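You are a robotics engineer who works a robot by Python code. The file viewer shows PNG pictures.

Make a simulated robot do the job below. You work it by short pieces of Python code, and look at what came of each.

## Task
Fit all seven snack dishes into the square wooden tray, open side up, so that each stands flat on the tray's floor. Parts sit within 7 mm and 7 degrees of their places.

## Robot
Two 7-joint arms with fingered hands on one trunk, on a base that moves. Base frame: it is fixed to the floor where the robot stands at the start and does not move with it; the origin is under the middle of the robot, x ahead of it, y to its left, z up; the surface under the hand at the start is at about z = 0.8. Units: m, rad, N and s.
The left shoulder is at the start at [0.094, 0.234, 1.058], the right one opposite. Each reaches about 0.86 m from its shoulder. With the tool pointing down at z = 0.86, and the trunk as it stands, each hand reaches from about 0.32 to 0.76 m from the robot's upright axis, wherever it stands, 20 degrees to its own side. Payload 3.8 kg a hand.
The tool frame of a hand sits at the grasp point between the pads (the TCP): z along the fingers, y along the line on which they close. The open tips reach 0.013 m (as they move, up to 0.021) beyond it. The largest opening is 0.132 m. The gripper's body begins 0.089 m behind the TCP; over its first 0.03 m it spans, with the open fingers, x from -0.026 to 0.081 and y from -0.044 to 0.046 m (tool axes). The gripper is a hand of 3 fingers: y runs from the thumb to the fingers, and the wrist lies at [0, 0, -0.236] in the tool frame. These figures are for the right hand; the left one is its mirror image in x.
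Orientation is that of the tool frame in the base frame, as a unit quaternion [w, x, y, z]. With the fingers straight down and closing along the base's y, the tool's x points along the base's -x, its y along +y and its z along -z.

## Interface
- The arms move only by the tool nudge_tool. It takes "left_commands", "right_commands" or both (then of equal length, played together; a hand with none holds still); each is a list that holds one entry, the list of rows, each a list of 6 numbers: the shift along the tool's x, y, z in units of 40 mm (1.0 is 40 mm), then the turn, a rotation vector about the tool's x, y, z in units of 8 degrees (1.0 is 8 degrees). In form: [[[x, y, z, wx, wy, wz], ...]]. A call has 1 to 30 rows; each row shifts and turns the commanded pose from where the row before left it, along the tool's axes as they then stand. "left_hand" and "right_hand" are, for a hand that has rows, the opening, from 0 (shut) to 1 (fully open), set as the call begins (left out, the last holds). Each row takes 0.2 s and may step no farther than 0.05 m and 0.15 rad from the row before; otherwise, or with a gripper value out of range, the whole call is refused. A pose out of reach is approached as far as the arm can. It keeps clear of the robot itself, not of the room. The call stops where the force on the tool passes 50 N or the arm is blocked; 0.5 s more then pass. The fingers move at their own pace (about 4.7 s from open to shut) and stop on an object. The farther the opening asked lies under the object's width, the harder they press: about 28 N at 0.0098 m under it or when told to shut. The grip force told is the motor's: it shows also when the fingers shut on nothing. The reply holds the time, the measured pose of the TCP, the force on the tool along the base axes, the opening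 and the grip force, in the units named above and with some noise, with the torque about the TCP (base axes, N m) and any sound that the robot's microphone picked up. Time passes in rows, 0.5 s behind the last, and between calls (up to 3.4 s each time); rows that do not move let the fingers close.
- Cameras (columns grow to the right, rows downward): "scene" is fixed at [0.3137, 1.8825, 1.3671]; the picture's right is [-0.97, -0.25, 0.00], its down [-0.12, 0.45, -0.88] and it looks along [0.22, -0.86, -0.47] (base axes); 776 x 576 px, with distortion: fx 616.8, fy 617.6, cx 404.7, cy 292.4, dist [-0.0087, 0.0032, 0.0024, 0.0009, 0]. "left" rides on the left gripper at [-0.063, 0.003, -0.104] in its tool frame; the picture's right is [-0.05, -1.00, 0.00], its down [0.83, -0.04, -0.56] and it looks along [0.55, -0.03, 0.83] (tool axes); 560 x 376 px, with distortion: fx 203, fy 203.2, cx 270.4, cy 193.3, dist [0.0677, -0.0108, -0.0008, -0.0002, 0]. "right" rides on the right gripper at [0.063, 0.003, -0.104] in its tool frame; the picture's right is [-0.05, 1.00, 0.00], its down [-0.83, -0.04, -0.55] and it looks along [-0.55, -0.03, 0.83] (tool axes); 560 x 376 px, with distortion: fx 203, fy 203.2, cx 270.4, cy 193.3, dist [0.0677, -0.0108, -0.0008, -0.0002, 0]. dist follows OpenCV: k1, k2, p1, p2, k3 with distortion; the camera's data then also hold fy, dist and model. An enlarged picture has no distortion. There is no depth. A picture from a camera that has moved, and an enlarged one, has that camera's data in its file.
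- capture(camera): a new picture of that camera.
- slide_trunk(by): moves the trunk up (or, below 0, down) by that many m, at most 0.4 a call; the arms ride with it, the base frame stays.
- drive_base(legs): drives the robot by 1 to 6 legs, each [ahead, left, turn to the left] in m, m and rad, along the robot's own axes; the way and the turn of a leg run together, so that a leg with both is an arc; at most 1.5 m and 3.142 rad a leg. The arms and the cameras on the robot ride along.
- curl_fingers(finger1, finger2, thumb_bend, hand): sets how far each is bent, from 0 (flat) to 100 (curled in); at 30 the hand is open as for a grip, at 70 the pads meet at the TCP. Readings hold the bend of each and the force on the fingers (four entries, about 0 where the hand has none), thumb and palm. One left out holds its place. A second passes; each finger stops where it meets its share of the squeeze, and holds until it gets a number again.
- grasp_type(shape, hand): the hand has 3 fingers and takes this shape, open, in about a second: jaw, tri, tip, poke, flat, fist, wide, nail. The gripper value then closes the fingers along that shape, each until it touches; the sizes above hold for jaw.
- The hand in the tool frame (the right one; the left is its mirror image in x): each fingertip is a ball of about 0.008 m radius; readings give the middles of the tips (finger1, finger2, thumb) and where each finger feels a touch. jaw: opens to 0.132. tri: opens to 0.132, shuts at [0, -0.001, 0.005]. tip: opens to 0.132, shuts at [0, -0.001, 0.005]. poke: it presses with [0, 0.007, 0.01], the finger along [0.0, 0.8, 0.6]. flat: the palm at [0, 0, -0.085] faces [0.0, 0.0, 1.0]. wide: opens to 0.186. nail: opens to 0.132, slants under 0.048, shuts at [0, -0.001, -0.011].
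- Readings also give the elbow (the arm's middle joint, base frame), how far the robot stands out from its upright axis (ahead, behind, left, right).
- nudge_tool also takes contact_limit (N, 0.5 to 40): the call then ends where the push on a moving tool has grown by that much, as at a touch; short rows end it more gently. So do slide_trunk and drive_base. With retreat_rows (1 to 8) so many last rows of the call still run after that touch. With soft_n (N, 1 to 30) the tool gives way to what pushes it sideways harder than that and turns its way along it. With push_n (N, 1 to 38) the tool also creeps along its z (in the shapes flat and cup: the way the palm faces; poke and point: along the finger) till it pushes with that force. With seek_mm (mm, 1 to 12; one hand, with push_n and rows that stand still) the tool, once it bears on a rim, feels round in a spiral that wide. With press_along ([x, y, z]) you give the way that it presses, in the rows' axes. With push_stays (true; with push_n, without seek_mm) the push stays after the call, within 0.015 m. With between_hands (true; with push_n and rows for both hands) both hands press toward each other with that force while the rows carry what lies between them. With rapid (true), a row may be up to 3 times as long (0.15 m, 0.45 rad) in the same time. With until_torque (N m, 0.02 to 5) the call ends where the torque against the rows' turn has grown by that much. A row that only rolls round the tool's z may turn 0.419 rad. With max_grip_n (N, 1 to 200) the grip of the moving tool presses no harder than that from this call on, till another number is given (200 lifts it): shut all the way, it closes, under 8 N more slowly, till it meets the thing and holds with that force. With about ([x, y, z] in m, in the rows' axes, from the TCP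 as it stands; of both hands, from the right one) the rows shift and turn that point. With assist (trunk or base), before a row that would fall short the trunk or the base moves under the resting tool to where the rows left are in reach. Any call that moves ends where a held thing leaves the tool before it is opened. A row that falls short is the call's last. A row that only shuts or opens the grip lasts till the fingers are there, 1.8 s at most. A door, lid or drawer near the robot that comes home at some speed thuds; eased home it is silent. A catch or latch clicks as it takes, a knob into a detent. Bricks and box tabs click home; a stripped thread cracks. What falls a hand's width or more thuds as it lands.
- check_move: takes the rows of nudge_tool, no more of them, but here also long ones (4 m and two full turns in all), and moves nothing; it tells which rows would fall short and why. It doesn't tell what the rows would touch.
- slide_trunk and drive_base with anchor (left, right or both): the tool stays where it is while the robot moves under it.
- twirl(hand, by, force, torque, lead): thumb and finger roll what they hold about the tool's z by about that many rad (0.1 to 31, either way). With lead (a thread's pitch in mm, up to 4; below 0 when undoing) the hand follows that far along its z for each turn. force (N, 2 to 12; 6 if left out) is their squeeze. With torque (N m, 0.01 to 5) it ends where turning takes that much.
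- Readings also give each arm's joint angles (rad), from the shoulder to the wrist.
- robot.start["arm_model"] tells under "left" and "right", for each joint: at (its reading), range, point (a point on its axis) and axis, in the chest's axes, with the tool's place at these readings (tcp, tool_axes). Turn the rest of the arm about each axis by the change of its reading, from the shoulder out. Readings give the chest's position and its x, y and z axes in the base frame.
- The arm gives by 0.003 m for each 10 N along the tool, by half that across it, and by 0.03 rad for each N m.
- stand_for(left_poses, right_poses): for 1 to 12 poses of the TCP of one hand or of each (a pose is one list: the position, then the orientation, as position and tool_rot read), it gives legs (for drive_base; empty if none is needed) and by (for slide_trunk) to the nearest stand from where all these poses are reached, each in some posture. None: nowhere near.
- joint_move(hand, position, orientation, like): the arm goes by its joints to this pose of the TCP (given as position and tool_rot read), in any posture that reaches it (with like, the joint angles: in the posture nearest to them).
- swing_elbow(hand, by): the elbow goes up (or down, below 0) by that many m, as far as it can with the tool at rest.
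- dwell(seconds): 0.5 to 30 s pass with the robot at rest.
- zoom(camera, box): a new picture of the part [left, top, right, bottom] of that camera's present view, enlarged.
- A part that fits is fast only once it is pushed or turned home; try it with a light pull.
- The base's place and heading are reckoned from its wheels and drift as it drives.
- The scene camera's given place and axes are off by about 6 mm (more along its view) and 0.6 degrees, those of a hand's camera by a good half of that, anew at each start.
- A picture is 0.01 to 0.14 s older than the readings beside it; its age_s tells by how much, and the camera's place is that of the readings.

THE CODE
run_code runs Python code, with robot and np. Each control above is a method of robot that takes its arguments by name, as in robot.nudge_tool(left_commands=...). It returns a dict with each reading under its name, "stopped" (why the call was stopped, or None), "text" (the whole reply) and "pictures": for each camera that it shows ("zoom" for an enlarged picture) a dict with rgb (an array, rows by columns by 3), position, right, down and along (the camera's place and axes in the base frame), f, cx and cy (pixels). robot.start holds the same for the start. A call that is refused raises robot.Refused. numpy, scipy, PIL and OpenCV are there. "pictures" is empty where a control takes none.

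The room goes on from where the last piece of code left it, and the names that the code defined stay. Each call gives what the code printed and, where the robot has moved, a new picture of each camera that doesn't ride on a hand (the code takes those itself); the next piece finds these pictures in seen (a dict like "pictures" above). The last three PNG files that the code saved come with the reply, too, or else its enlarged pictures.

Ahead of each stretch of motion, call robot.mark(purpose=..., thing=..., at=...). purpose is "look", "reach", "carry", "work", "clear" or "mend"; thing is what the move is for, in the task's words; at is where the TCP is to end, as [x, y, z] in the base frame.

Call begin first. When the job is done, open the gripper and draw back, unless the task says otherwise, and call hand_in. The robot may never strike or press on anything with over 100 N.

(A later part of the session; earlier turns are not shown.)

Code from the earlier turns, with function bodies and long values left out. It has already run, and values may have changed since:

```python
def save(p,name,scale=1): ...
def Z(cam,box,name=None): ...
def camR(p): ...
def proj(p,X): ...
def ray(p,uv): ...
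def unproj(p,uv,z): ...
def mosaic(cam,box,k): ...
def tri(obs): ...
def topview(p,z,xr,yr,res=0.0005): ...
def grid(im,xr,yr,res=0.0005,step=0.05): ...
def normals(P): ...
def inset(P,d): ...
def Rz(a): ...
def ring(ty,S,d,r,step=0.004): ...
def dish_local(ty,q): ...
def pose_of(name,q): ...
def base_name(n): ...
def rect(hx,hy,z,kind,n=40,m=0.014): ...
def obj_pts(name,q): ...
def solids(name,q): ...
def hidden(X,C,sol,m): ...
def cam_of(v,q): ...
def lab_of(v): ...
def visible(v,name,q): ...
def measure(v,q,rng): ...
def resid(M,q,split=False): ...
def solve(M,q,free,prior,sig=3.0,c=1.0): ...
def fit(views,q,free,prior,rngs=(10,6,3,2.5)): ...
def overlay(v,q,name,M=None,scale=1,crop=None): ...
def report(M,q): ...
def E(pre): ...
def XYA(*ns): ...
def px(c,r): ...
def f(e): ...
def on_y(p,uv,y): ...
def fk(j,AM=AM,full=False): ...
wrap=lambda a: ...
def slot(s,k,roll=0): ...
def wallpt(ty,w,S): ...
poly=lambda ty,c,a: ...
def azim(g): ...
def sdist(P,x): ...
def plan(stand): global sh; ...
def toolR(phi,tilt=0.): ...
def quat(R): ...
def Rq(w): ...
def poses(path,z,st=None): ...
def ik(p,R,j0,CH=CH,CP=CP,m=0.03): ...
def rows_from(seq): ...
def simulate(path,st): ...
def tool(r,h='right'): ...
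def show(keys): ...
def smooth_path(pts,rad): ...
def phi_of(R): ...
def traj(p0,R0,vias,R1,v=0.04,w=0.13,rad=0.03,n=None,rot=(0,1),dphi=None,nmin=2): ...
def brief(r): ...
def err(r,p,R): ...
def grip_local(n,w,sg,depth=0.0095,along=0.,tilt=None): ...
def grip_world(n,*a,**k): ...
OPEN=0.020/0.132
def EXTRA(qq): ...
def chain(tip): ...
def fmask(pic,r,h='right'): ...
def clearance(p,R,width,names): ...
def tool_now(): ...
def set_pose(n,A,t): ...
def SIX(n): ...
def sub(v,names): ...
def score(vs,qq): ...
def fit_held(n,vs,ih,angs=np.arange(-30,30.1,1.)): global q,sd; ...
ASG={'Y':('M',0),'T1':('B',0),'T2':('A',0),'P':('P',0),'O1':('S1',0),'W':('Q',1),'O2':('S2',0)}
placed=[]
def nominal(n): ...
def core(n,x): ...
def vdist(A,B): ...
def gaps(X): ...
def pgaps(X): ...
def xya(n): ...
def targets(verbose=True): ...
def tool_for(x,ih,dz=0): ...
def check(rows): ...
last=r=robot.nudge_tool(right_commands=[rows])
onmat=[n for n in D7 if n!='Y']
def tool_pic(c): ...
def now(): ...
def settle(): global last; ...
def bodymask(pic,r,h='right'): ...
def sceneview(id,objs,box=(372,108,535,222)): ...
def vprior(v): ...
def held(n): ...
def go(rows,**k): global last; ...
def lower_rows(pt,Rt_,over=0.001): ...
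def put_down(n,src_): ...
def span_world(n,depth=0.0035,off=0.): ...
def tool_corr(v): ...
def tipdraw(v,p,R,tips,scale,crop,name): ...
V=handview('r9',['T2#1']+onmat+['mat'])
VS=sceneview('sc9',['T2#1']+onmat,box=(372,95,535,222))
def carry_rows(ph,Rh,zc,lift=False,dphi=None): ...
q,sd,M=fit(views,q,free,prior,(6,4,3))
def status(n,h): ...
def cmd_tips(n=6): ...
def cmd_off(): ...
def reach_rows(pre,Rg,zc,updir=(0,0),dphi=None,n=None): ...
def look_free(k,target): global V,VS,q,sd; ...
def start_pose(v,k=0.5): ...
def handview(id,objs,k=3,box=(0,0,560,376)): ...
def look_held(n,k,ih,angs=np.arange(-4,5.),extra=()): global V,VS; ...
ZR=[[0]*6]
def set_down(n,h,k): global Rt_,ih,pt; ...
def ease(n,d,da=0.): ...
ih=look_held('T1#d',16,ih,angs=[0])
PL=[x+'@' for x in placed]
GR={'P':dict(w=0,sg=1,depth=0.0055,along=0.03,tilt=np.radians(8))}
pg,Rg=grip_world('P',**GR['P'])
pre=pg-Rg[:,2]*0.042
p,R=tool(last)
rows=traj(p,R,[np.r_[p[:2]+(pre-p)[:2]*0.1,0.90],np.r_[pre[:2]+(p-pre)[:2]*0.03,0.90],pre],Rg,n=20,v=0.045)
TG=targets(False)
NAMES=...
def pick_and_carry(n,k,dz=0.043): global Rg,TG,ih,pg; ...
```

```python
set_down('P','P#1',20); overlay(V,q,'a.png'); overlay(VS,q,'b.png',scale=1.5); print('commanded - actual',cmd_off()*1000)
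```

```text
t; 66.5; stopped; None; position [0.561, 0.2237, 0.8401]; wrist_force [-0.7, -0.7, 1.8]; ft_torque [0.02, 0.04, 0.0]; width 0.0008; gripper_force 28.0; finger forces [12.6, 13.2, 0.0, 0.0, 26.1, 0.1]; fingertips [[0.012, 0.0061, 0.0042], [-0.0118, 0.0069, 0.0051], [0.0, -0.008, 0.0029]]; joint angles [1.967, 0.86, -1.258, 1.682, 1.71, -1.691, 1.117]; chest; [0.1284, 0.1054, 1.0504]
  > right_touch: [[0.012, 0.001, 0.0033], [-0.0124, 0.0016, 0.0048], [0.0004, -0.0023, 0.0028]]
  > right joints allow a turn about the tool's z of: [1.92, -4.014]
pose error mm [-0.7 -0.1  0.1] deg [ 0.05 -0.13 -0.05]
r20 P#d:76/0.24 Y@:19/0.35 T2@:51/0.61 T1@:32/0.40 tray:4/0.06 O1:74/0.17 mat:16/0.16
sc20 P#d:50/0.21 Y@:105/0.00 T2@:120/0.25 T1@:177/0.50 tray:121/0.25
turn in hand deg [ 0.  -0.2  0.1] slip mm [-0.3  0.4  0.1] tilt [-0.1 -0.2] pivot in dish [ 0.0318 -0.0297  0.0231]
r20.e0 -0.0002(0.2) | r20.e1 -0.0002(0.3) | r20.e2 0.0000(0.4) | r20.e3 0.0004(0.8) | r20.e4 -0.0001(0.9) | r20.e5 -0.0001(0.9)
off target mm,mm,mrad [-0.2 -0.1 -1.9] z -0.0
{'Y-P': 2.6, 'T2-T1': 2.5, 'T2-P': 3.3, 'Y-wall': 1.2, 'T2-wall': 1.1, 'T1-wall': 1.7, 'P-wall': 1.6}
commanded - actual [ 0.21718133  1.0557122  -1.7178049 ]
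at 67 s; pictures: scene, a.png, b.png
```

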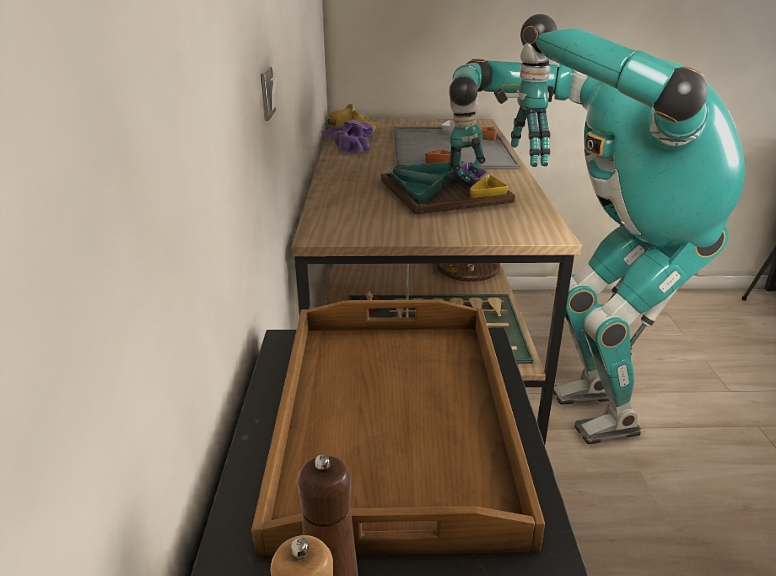

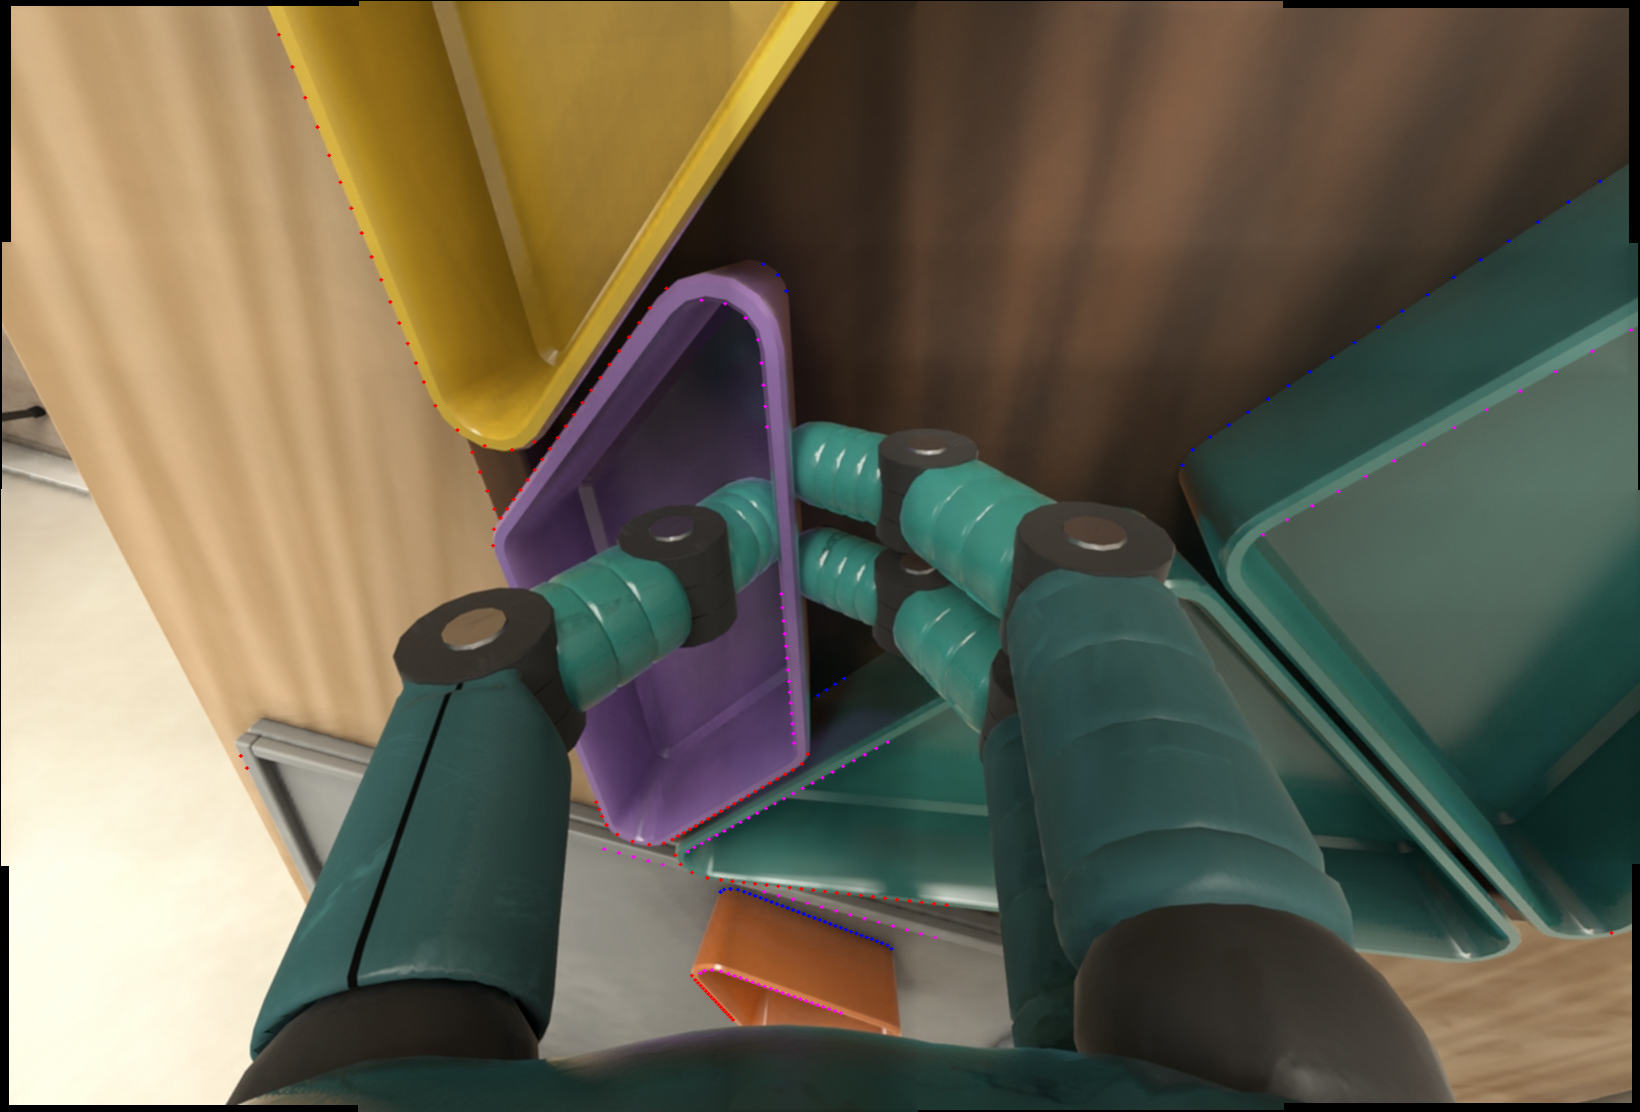

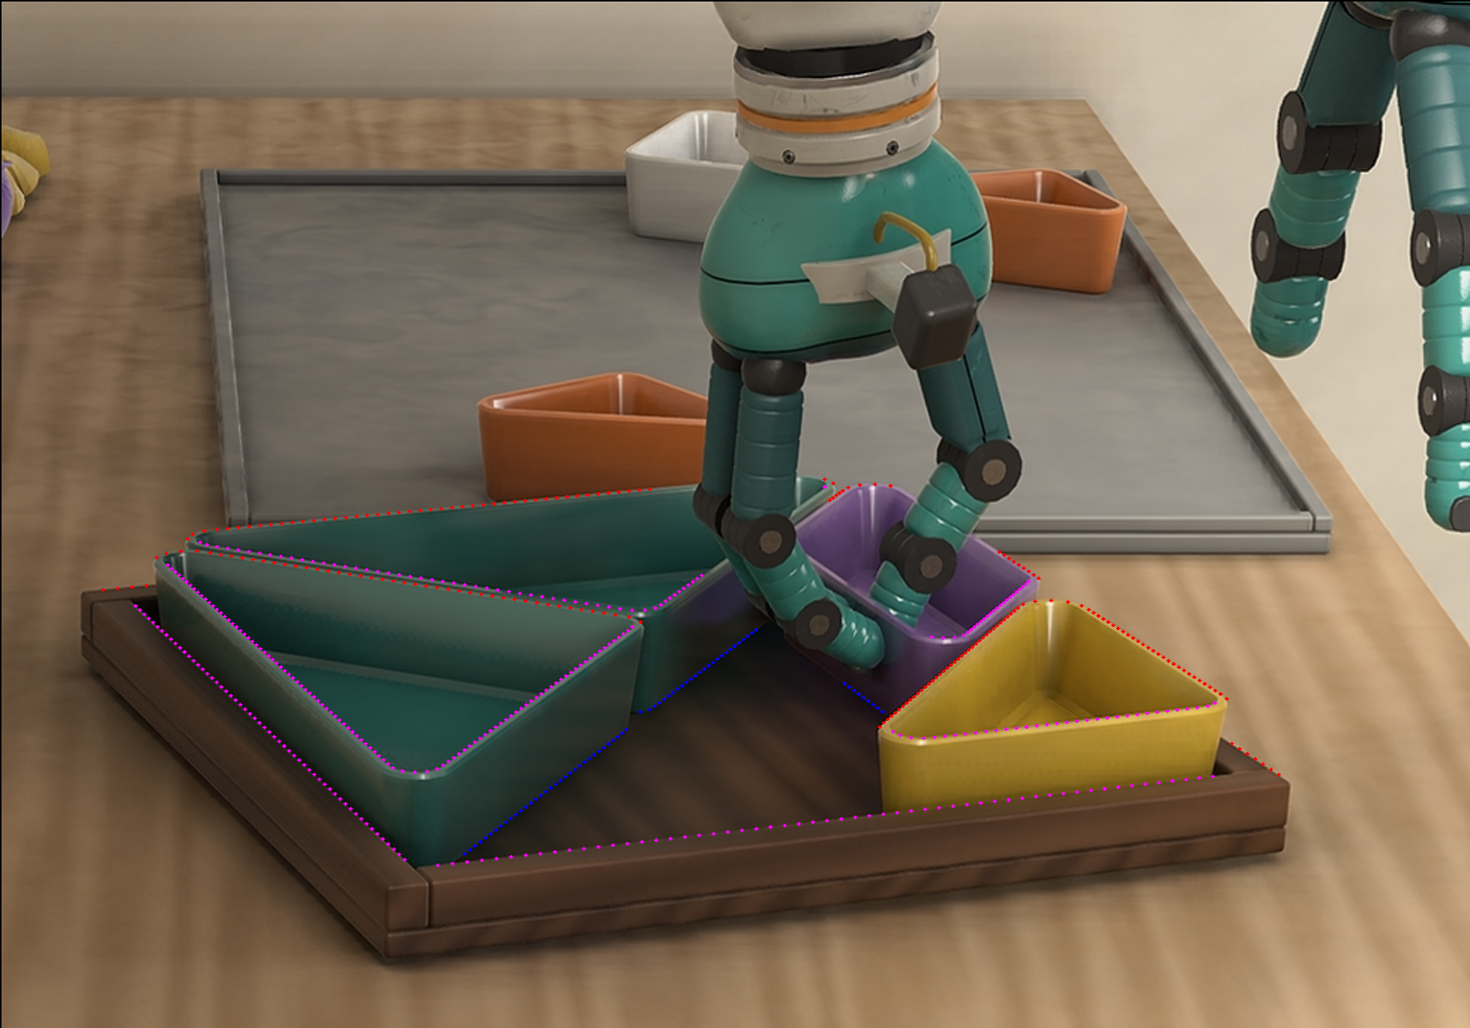

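```python
def release_and_reach(done,n,k):
    global TG,pg,Rg
    put_down(done,done+'#d'); TG=targets()
    for x in onmat: q[x+'@.x'],q[x+'@.y'],q[x+'@.a']=TG[x]
    a,b=grip_world(n+'@',**GR[n]); c1=clearance(a,b,0.02,[x+'@' for x in placed]+[n+'@','tray']); print('at place',a.round(3),np.degrees(phi_of(b)),c1)
    pg,Rg=grip_world(n,**GR[n]); c2=clearance(pg,Rg,0.02,onmat); print('at pick',pg.round(3),np.degrees(phi_of(Rg)),c2)
    assert min(v for kk,v in {**c1,**c2}.items() if kk!='tray')>4 and c1['tray']>1
    pre=pg-Rg[:,2]*0.042; p,R=tool(last)
    robot.mark(purpose='clear',thing=NAMES[done],at=p.tolist())
    go(ZR,right_hand=OPEN); assert last['right_width']>0.016
    p,R=tool(last); rows=reach_rows(pre,Rg,0.90,updir=-R[:2,2]*0.06); print(len(rows)); check(rows)
    robot.mark(purpose='reach',thing=NAMES[n],at=pg.tolist())
    go(rows); err(last,pre,Rg)
    look_free(k,n); overlay(V,q,'a.png',scale=0.7); overlay(VS,q,'b.png',scale=1.5)
GR['O1']=dict(w=2,sg=1,depth=0.0055,along=0.004,tilt=np.radians(6))
release_and_reach('P','O1',21)
```

```text
{'Y-P': 2.6, 'Y-W': 2.7, 'T2-T1': 2.5, 'T2-P': 3.3, 'T2-O1': 2.9, 'T1-O2': 3.0, 'T1-W': 3.0, 'P-O1': 2.8, 'O1-W': 2.9, 'O2-W': 2.9, 'Y-wall': 1.2, 'T2-wall': 1.1, 'T1-wall': 1.7, 'P-wall': 1.6, 'O2-wall': 1.9, 'W-wall': 7.7}
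at place [0.582 0.266 0.84 ] 79.2988090302767 {'Y@': 38.5, 'T2@': 27.2, 'T1@': 14.6, 'P@': 14.2, 'O1@': 8.3, 'tray': 72.0}
at pick [0.706 0.004 0.837] -39.294288018518415 {'O1': 8.3, 'O2': 287.7, 'W': 286.6}
t; 67.7; stopped; None; position [0.5618, 0.2241, 0.8385]; wrist_force [-0.5, 0.5, -0.9]; ft_torque [-0.01, -0.03, 0.0]; width 0.0213; gripper_force 0.0; finger forces [0.0, 0.0, 0.0, 0.0, 0.1, 0.0]; fingertips [[0.0115, 0.0164, 0.0052], [-0.0119, 0.0179, 0.0046], [-0.0001, -0.0195, 0.0035]]; joint angles [1.965, 0.857, -1.26, 1.681, 1.709, -1.693, 1.117]; chest; [0.1284, 0.1055, 1.0504]
  > right joints allow a turn about the tool's z of: [1.92, -4.014]
14
t; 70.9; stopped; None; position [0.7103, 0.0034, 0.8764]; wrist_force [0.0, -0.6, 0.1]; ft_torque [0.0, 0.0, 0.01]; width 0.0215; gripper_force 0.0; finger forces [0.0, 0.1, 0.0, 0.1, 0.1, 0.0]; fingertips [[0.0115, 0.0164, 0.0052], [-0.0119, 0.0179, 0.0046], [-0.0001, -0.0195, 0.0035]]; joint angles [1.833, 1.52, -1.208, 1.635, 1.838, -1.573, 1.691]; chest; [0.128, 0.1064, 1.0489]
  > right joints allow a turn about the tool's z of: [1.222, -4.712]
pose error mm [-0.4  2.1 -2.8] deg [0.06 0.3  0.04]
r21 O1:41/0.04 T2@:35/0.29 P@:32/0.88 mat:67/0.88 tray:38/0.52
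sc21 O1:79/0.25 O2:110/0.50 W:97/0.50 Y@:105/0.00 T2@:175/0.25 T1@:176/0.50 P@:126/0.22 tray:121/0.25
r21.e0 0.0006(0.3) | r21.e1 0.0005(0.3) | r21.e2 -0.0004(0.2) | r21.e3 0.0001(0.9) | r21.e4 0.0007(0.9) | r21.e5 -0.0009(0.9)
['O1.x', 'O1.y', 'O1.a', 'P@.x', 'P@.y', 'P@.a'] [ 0.2  0.4  0.9 -0.1  0.3  2.4]
at 71 s; pictures: scene, a.png, b.png
```

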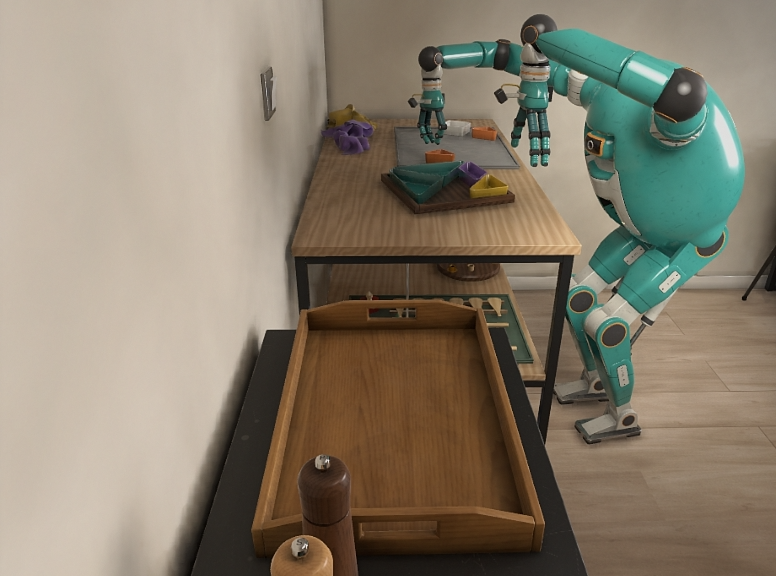

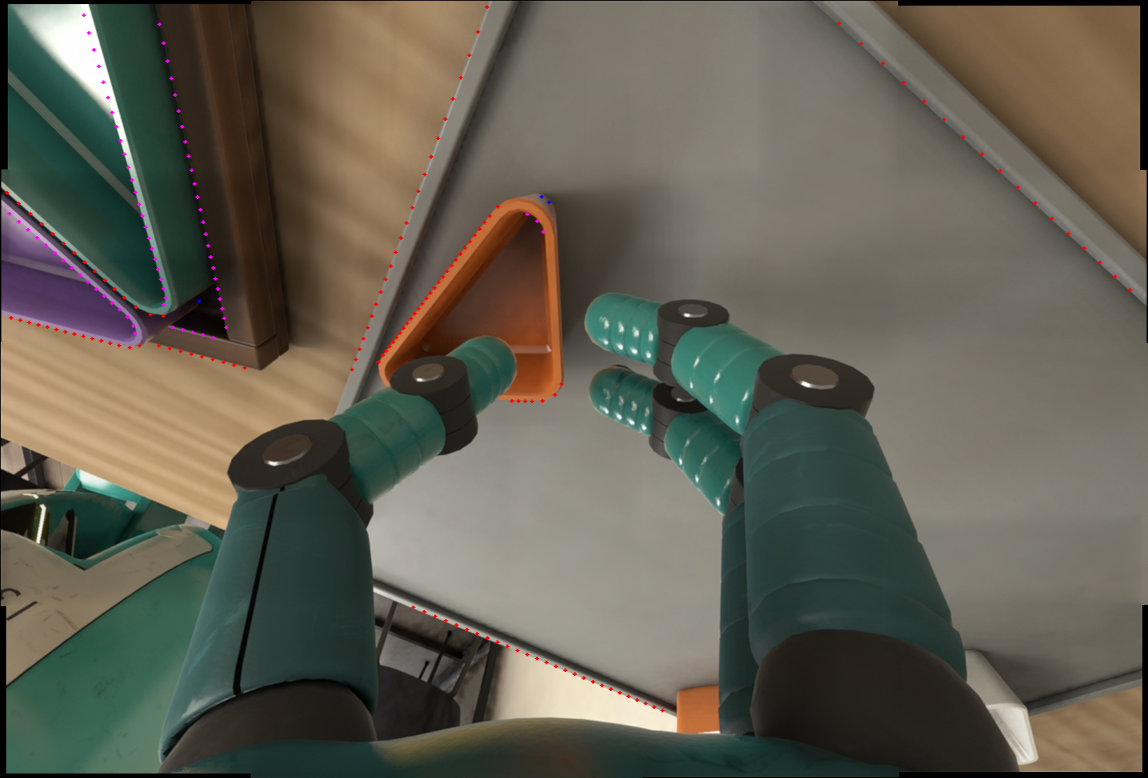

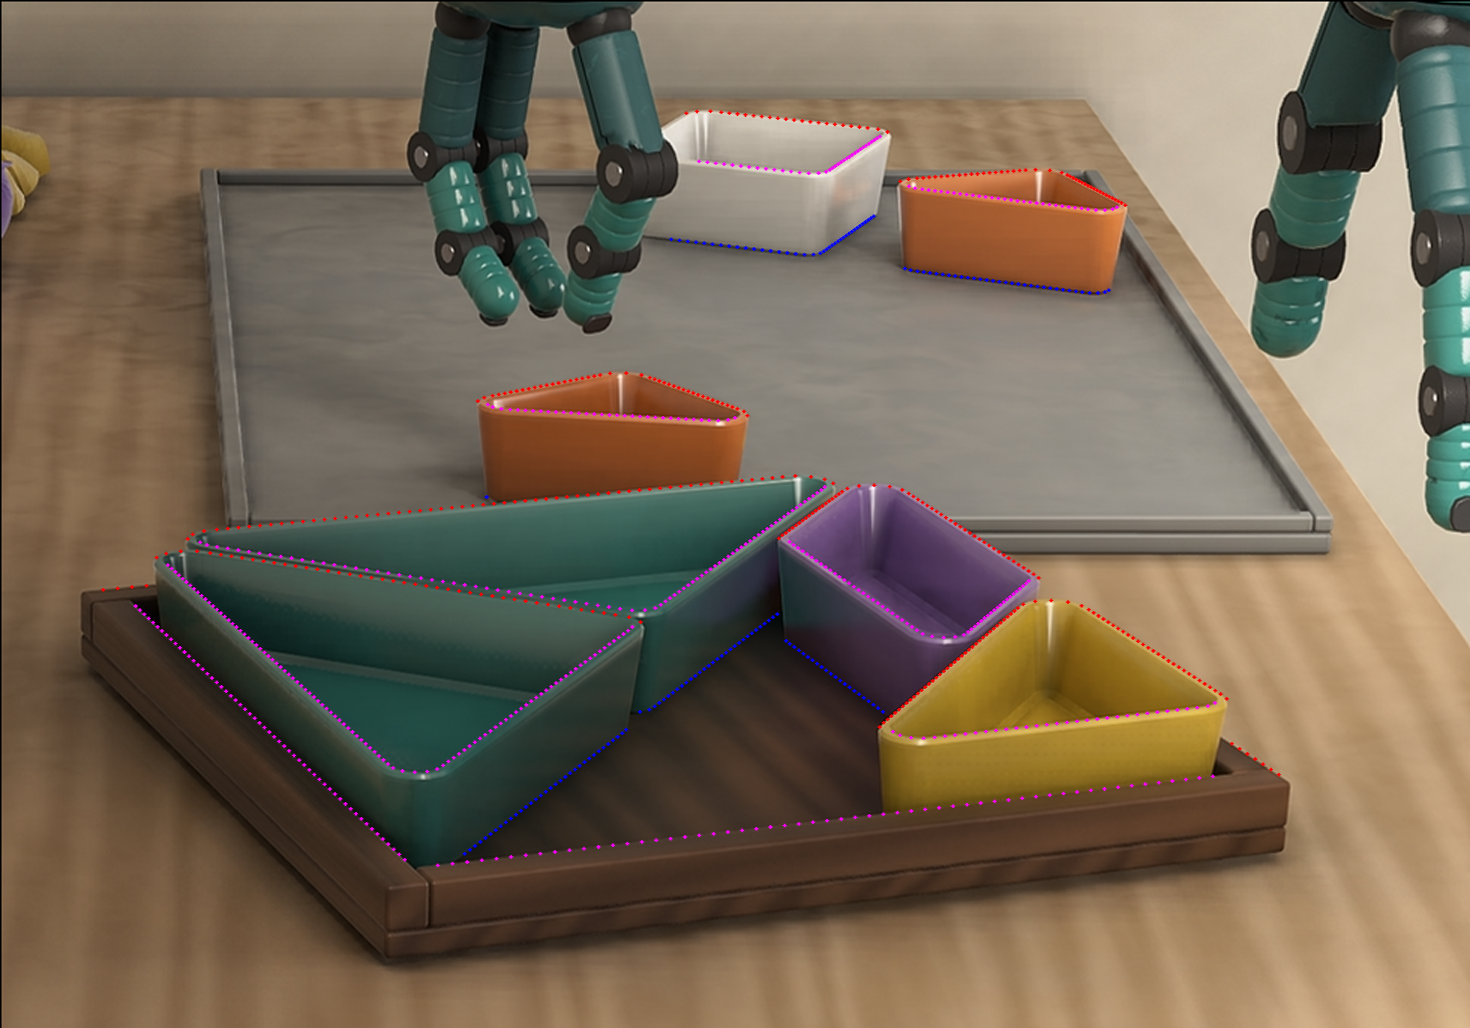

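```python
pick_and_carry('O1',22)
```

```text
t; 72.4; stopped; None; position [0.7075, 0.0053, 0.837]; wrist_force [0.1, -0.9, -0.7]; ft_torque [0.0, 0.03, 0.01]; width 0.0215; gripper_force 0.0; finger forces [0.0, 0.0, 0.0, 0.0, 0.1, 0.1]; fingertips [[0.0115, 0.0164, 0.0052], [-0.0119, 0.0179, 0.0046], [-0.0001, -0.0195, 0.0035]]; joint angles [1.758, 1.511, -1.223, 1.672, 1.796, -1.478, 1.705]; chest; [0.128, 0.1064, 1.0489]
  > right joints allow a turn about the tool's z of: [1.222, -4.712]
pose error mm [0.5 0.7 0.5] deg [ 0.24 -0.3   0.08]
t; 73.7; stopped; None; position [0.7075, 0.0052, 0.8368]; wrist_force [0.4, 0.5, -0.6]; ft_torque [0.01, -0.05, 0.01]; width 0.0001; gripper_force 27.9; finger forces [11.6, 11.0, 0.0, 0.1, 22.5, 0.1]; fingertips [[0.0126, 0.0063, 0.005], [-0.0116, 0.0075, 0.0049], [-0.0004, -0.0079, 0.0035]]; joint angles [1.758, 1.511, -1.223, 1.674, 1.796, -1.477, 1.707]; chest; [0.1281, 0.1064, 1.0489]
  > right_touch: [[0.0112, 0.0023, 0.0054], [-0.012, 0.0022, 0.0051], [0.0009, -0.0029, 0.0042]]
  > right joints allow a turn about the tool's z of: [1.222, -4.712]
r22 O1#0:42/0.19 T2@:15/1.63 P@:6/0.65 tray:38/0.28 mat:38/0.51
sc22 O1#0:38/0.19 Y@:105/0.00 T2@:175/0.25 T1@:174/0.50 P@:126/0.25 tray:121/0.25
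turn in hand deg [-0.9 -0.1 -0.4] slip mm [ 0.3  0.6 -1. ] tilt [-0.6 -0.7] pivot in dish [-0.0223  0.0159  0.0228]
r22.e0 0.0003(0.2) | r22.e1 0.0000(0.3) | r22.e2 -0.0001(0.2) | r22.e3 0.0001(0.9) | r22.e4 0.0005(0.9) | r22.e5 -0.0003(0.9)
{'Y-P': 2.3, 'Y-W': 2.7, 'T2-T1': 2.5, 'T2-P': 3.3, 'T2-O1': 2.9, 'T1-O2': 3.0, 'T1-W': 3.0, 'P-O1': 2.7, 'O1-W': 2.9, 'O2-W': 2.9, 'Y-wall': 1.2, 'T2-wall': 1.1, 'T1-wall': 1.7, 'P-wall': 1.8, 'O2-wall': 1.9, 'W-wall': 7.7}
26
t; 79.2; stopped; None; position [0.5819, 0.2643, 0.8803]; wrist_force [0.6, 0.7, -1.2]; ft_torque [-0.02, 0.01, 0.02]; width 0.0001; gripper_force 27.7; finger forces [13.6, 13.1, 0.0, 0.0, 26.7, 0.1]; fingertips [[0.0126, 0.0063, 0.005], [-0.0116, 0.0075, 0.0049], [0.0002, -0.0068, 0.0032]]; joint angles [2.091, 0.756, -1.279, 1.492, 1.717, -1.745, 0.278]; chest; [0.1265, 0.1058, 1.0505]
  > right_touch: [[0.0115, 0.002, 0.0051], [-0.0121, 0.0026, 0.0052], [-0.0008, -0.0024, 0.0037]]
  > right joints allow a turn about the tool's z of: [2.793, -3.142]
pose error mm [ 0.4 -1.3 -1.4] deg [-0.03  0.15 -0.16]
commanded - actual [0.2787881  0.88860577 0.65495418]
r23 O1#1:36/0.21 Y@:29/1.99 T2@:82/0.42 T1@:74/0.64 P@:78/0.31 tray:79/0.51 mat:50/0.31
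sc23 O1#1:46/0.30 Y@:105/0.00 T2@:111/0.25 T1@:177/0.50 P@:73/0.25 tray:121/0.25
turn in hand deg [ 2.   1.2 -0.3] slip mm [ 0.7  0.1 -0.5] tilt [-1.8  1.7] pivot in dish [-0.0217  0.0163  0.0224]
r23.e0 0.0001(0.2) | r23.e1 -0.0002(0.2) | r23.e2 -0.0002(0.1) | r23.e3 0.0000(0.8) | r23.e4 0.0003(0.7) | r23.e5 -0.0005(0.7)
off target mm,mm,mrad [-1.  -1.8  0.6] z 42.9
{'Y-P': 2.3, 'T2-T1': 2.5, 'T2-P': 3.3, 'T2-O1': 3.5, 'P-O1': 0.9, 'Y-wall': 1.2, 'T2-wall': 1.1, 'T1-wall': 1.7, 'P-wall': 1.8}
{'Y@': 38.7, 'T2@': 26.5, 'T1@': 14.3, 'P@': 12.6, 'tray': 72.7}
at 79 s; pictures: scene, a.png, b.png
```

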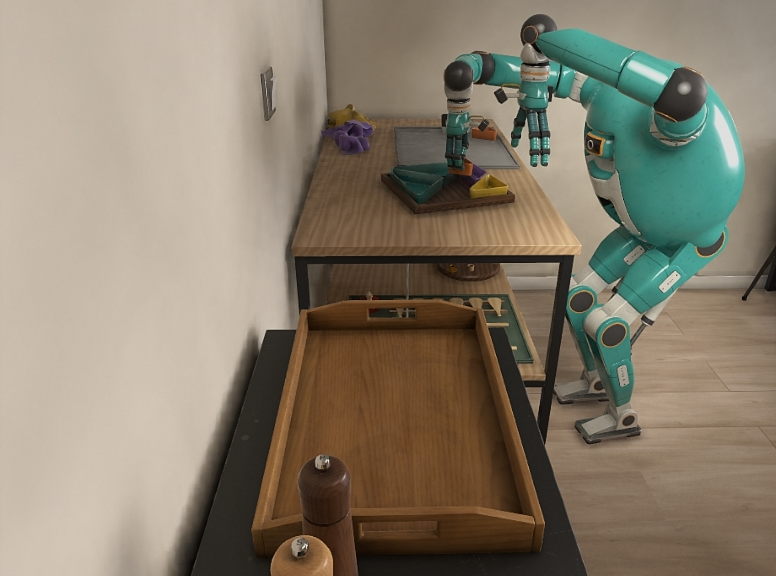

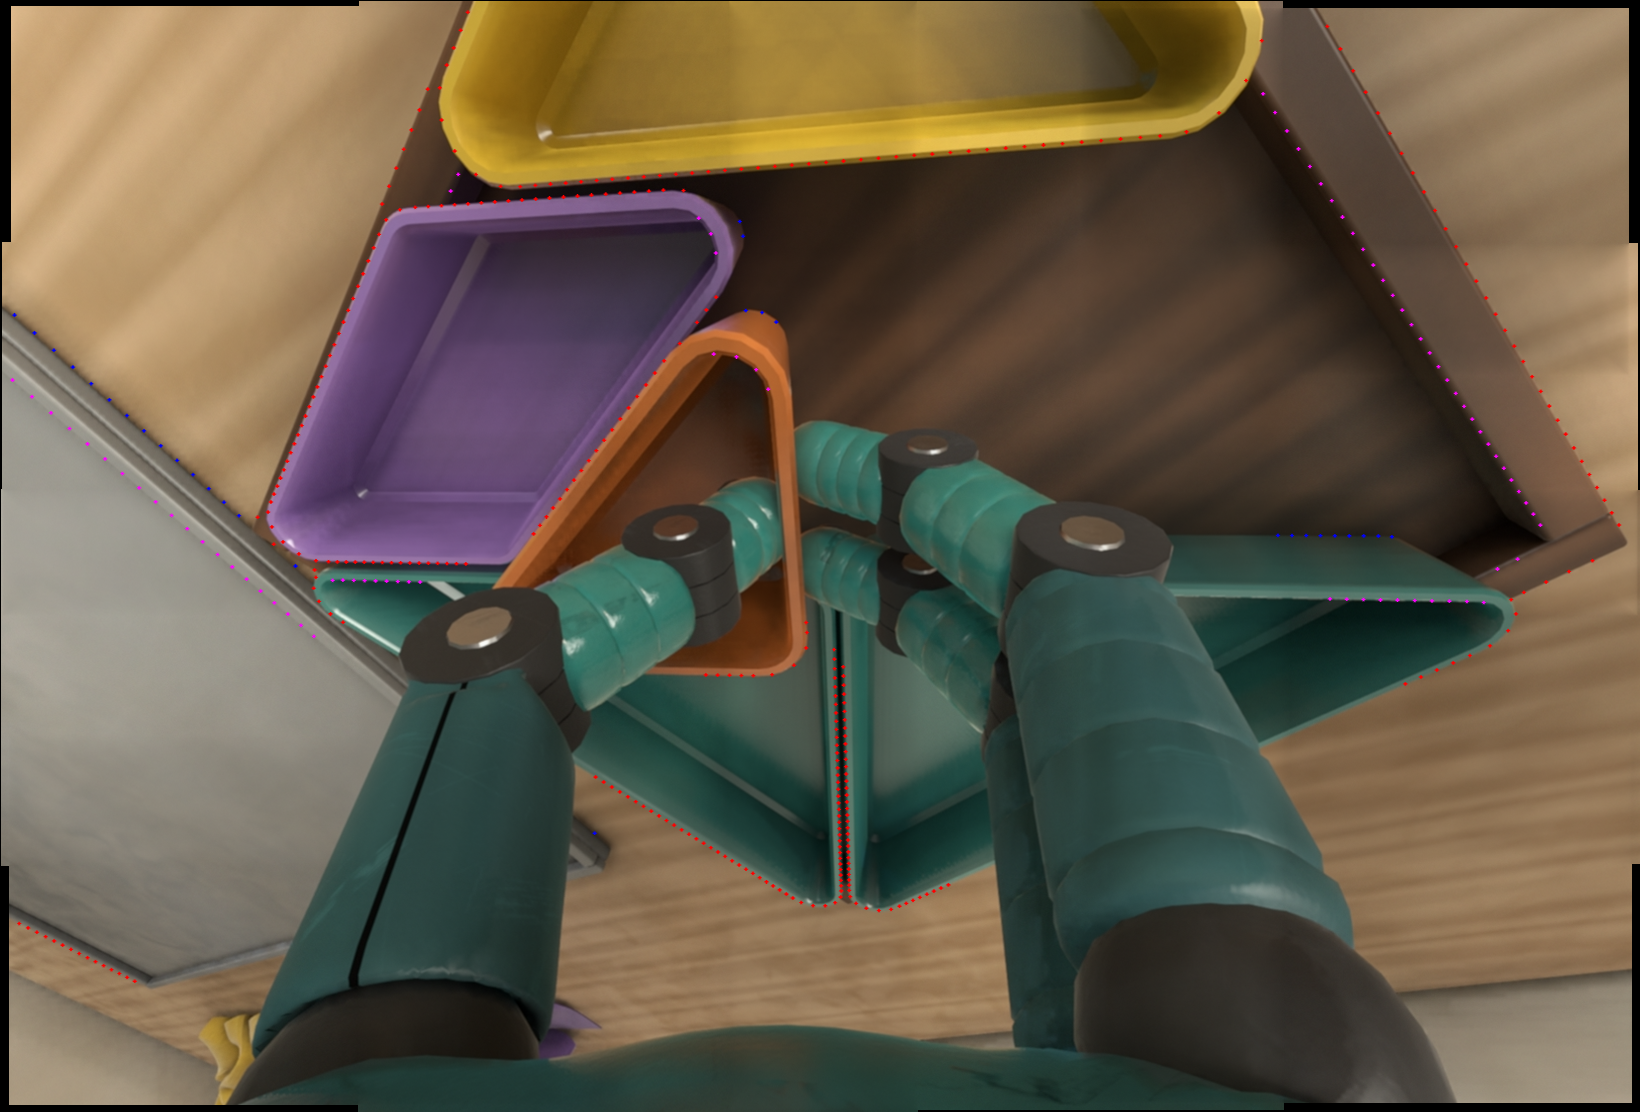

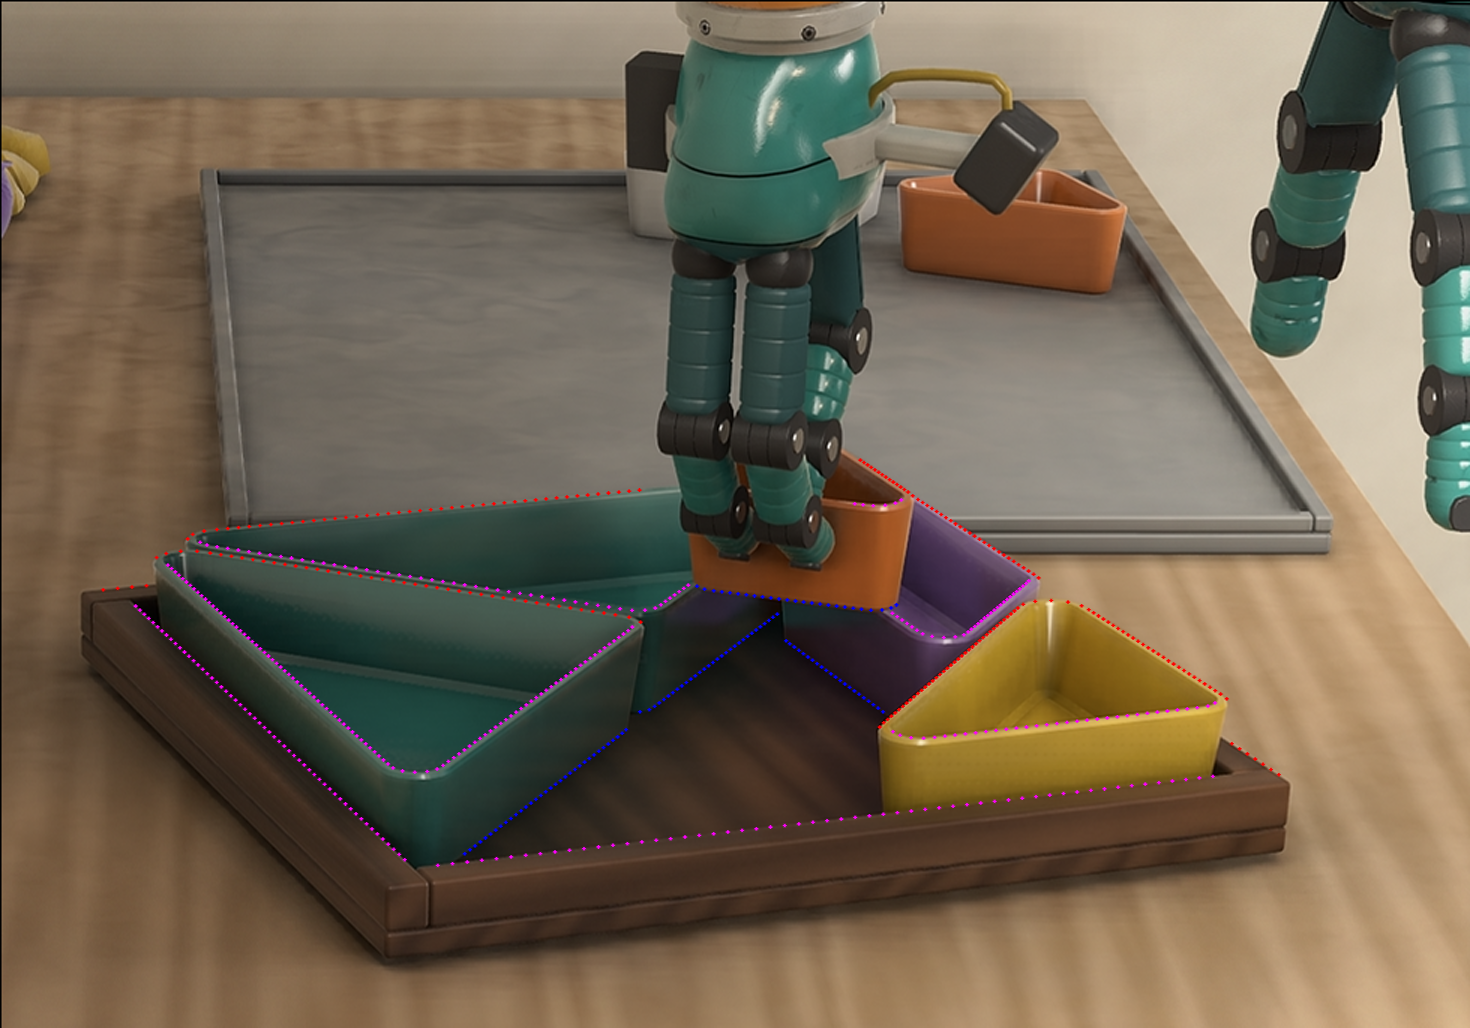

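```python
TG['O1'][:2]-=0.0004*np.array([np.cos(1.384),np.sin(1.384)])
set_down('O1','O1#1',24); overlay(V,q,'a.png'); overlay(VS,q,'b.png',scale=1.5); print('commanded - actual',cmd_off()*1000)
```

```text
t; 82.0; stopped; None; position [0.5805, 0.2653, 0.8398]; wrist_force [0.2, -0.1, 2.7]; ft_torque [0.02, 0.01, -0.02]; width 0.0001; gripper_force 27.9; finger forces [13.7, 14.0, 0.0, 0.1, 28.1, 0.0]; fingertips [[0.0126, 0.0063, 0.005], [-0.0116, 0.0075, 0.0049], [0.0002, -0.0068, 0.0032]]; joint angles [2.019, 0.761, -1.3, 1.552, 1.634, -1.662, 0.307]; chest; [0.1263, 0.1057, 1.0505]
  > right_touch: [[0.0107, 0.0018, 0.0052], [-0.0119, 0.0019, 0.0055], [0.0004, -0.0029, 0.0031]]
  > right joints allow a turn about the tool's z of: [2.618, -3.316]
pose error mm [-0.6  0.7 -0.3] deg [-0.25 -0.03  0.13]
r24 O1#d:35/0.15 Y@:47/0.80 T2@:70/0.42 T1@:77/1.11 P@:83/0.86 tray:32/0.63 mat:14/0.50
sc24 O1#d:43/0.28 Y@:105/0.00 T2@:85/0.25 T1@:176/0.50 P@:54/0.25 tray:122/0.25
turn in hand deg [-0.9  0.   0.3] slip mm [-0.2 -0.6 -0.5] tilt [ 0.7 -0.2] pivot in dish [-0.0223  0.0166  0.0218]
r24.e0 -0.0004(0.2) | r24.e1 -0.0001(0.1) | r24.e2 -0.0001(0.1) | r24.e3 0.0004(0.8) | r24.e4 -0.0000(0.8) | r24.e5 -0.0003(0.7)
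off target mm,mm,mrad [-0.4  0.3 -2.3] z -0.1
{'Y-P': 2.3, 'T2-T1': 2.5, 'T2-P': 3.3, 'T2-O1': 3.5, 'P-O1': 2.1, 'Y-wall': 1.2, 'T2-wall': 1.1, 'T1-wall': 1.7, 'P-wall': 1.8}
commanded - actual [ 0.49047159 -0.35724315 -0.87302752]
at 82 s; pictures: scene, a.png, b.png
```

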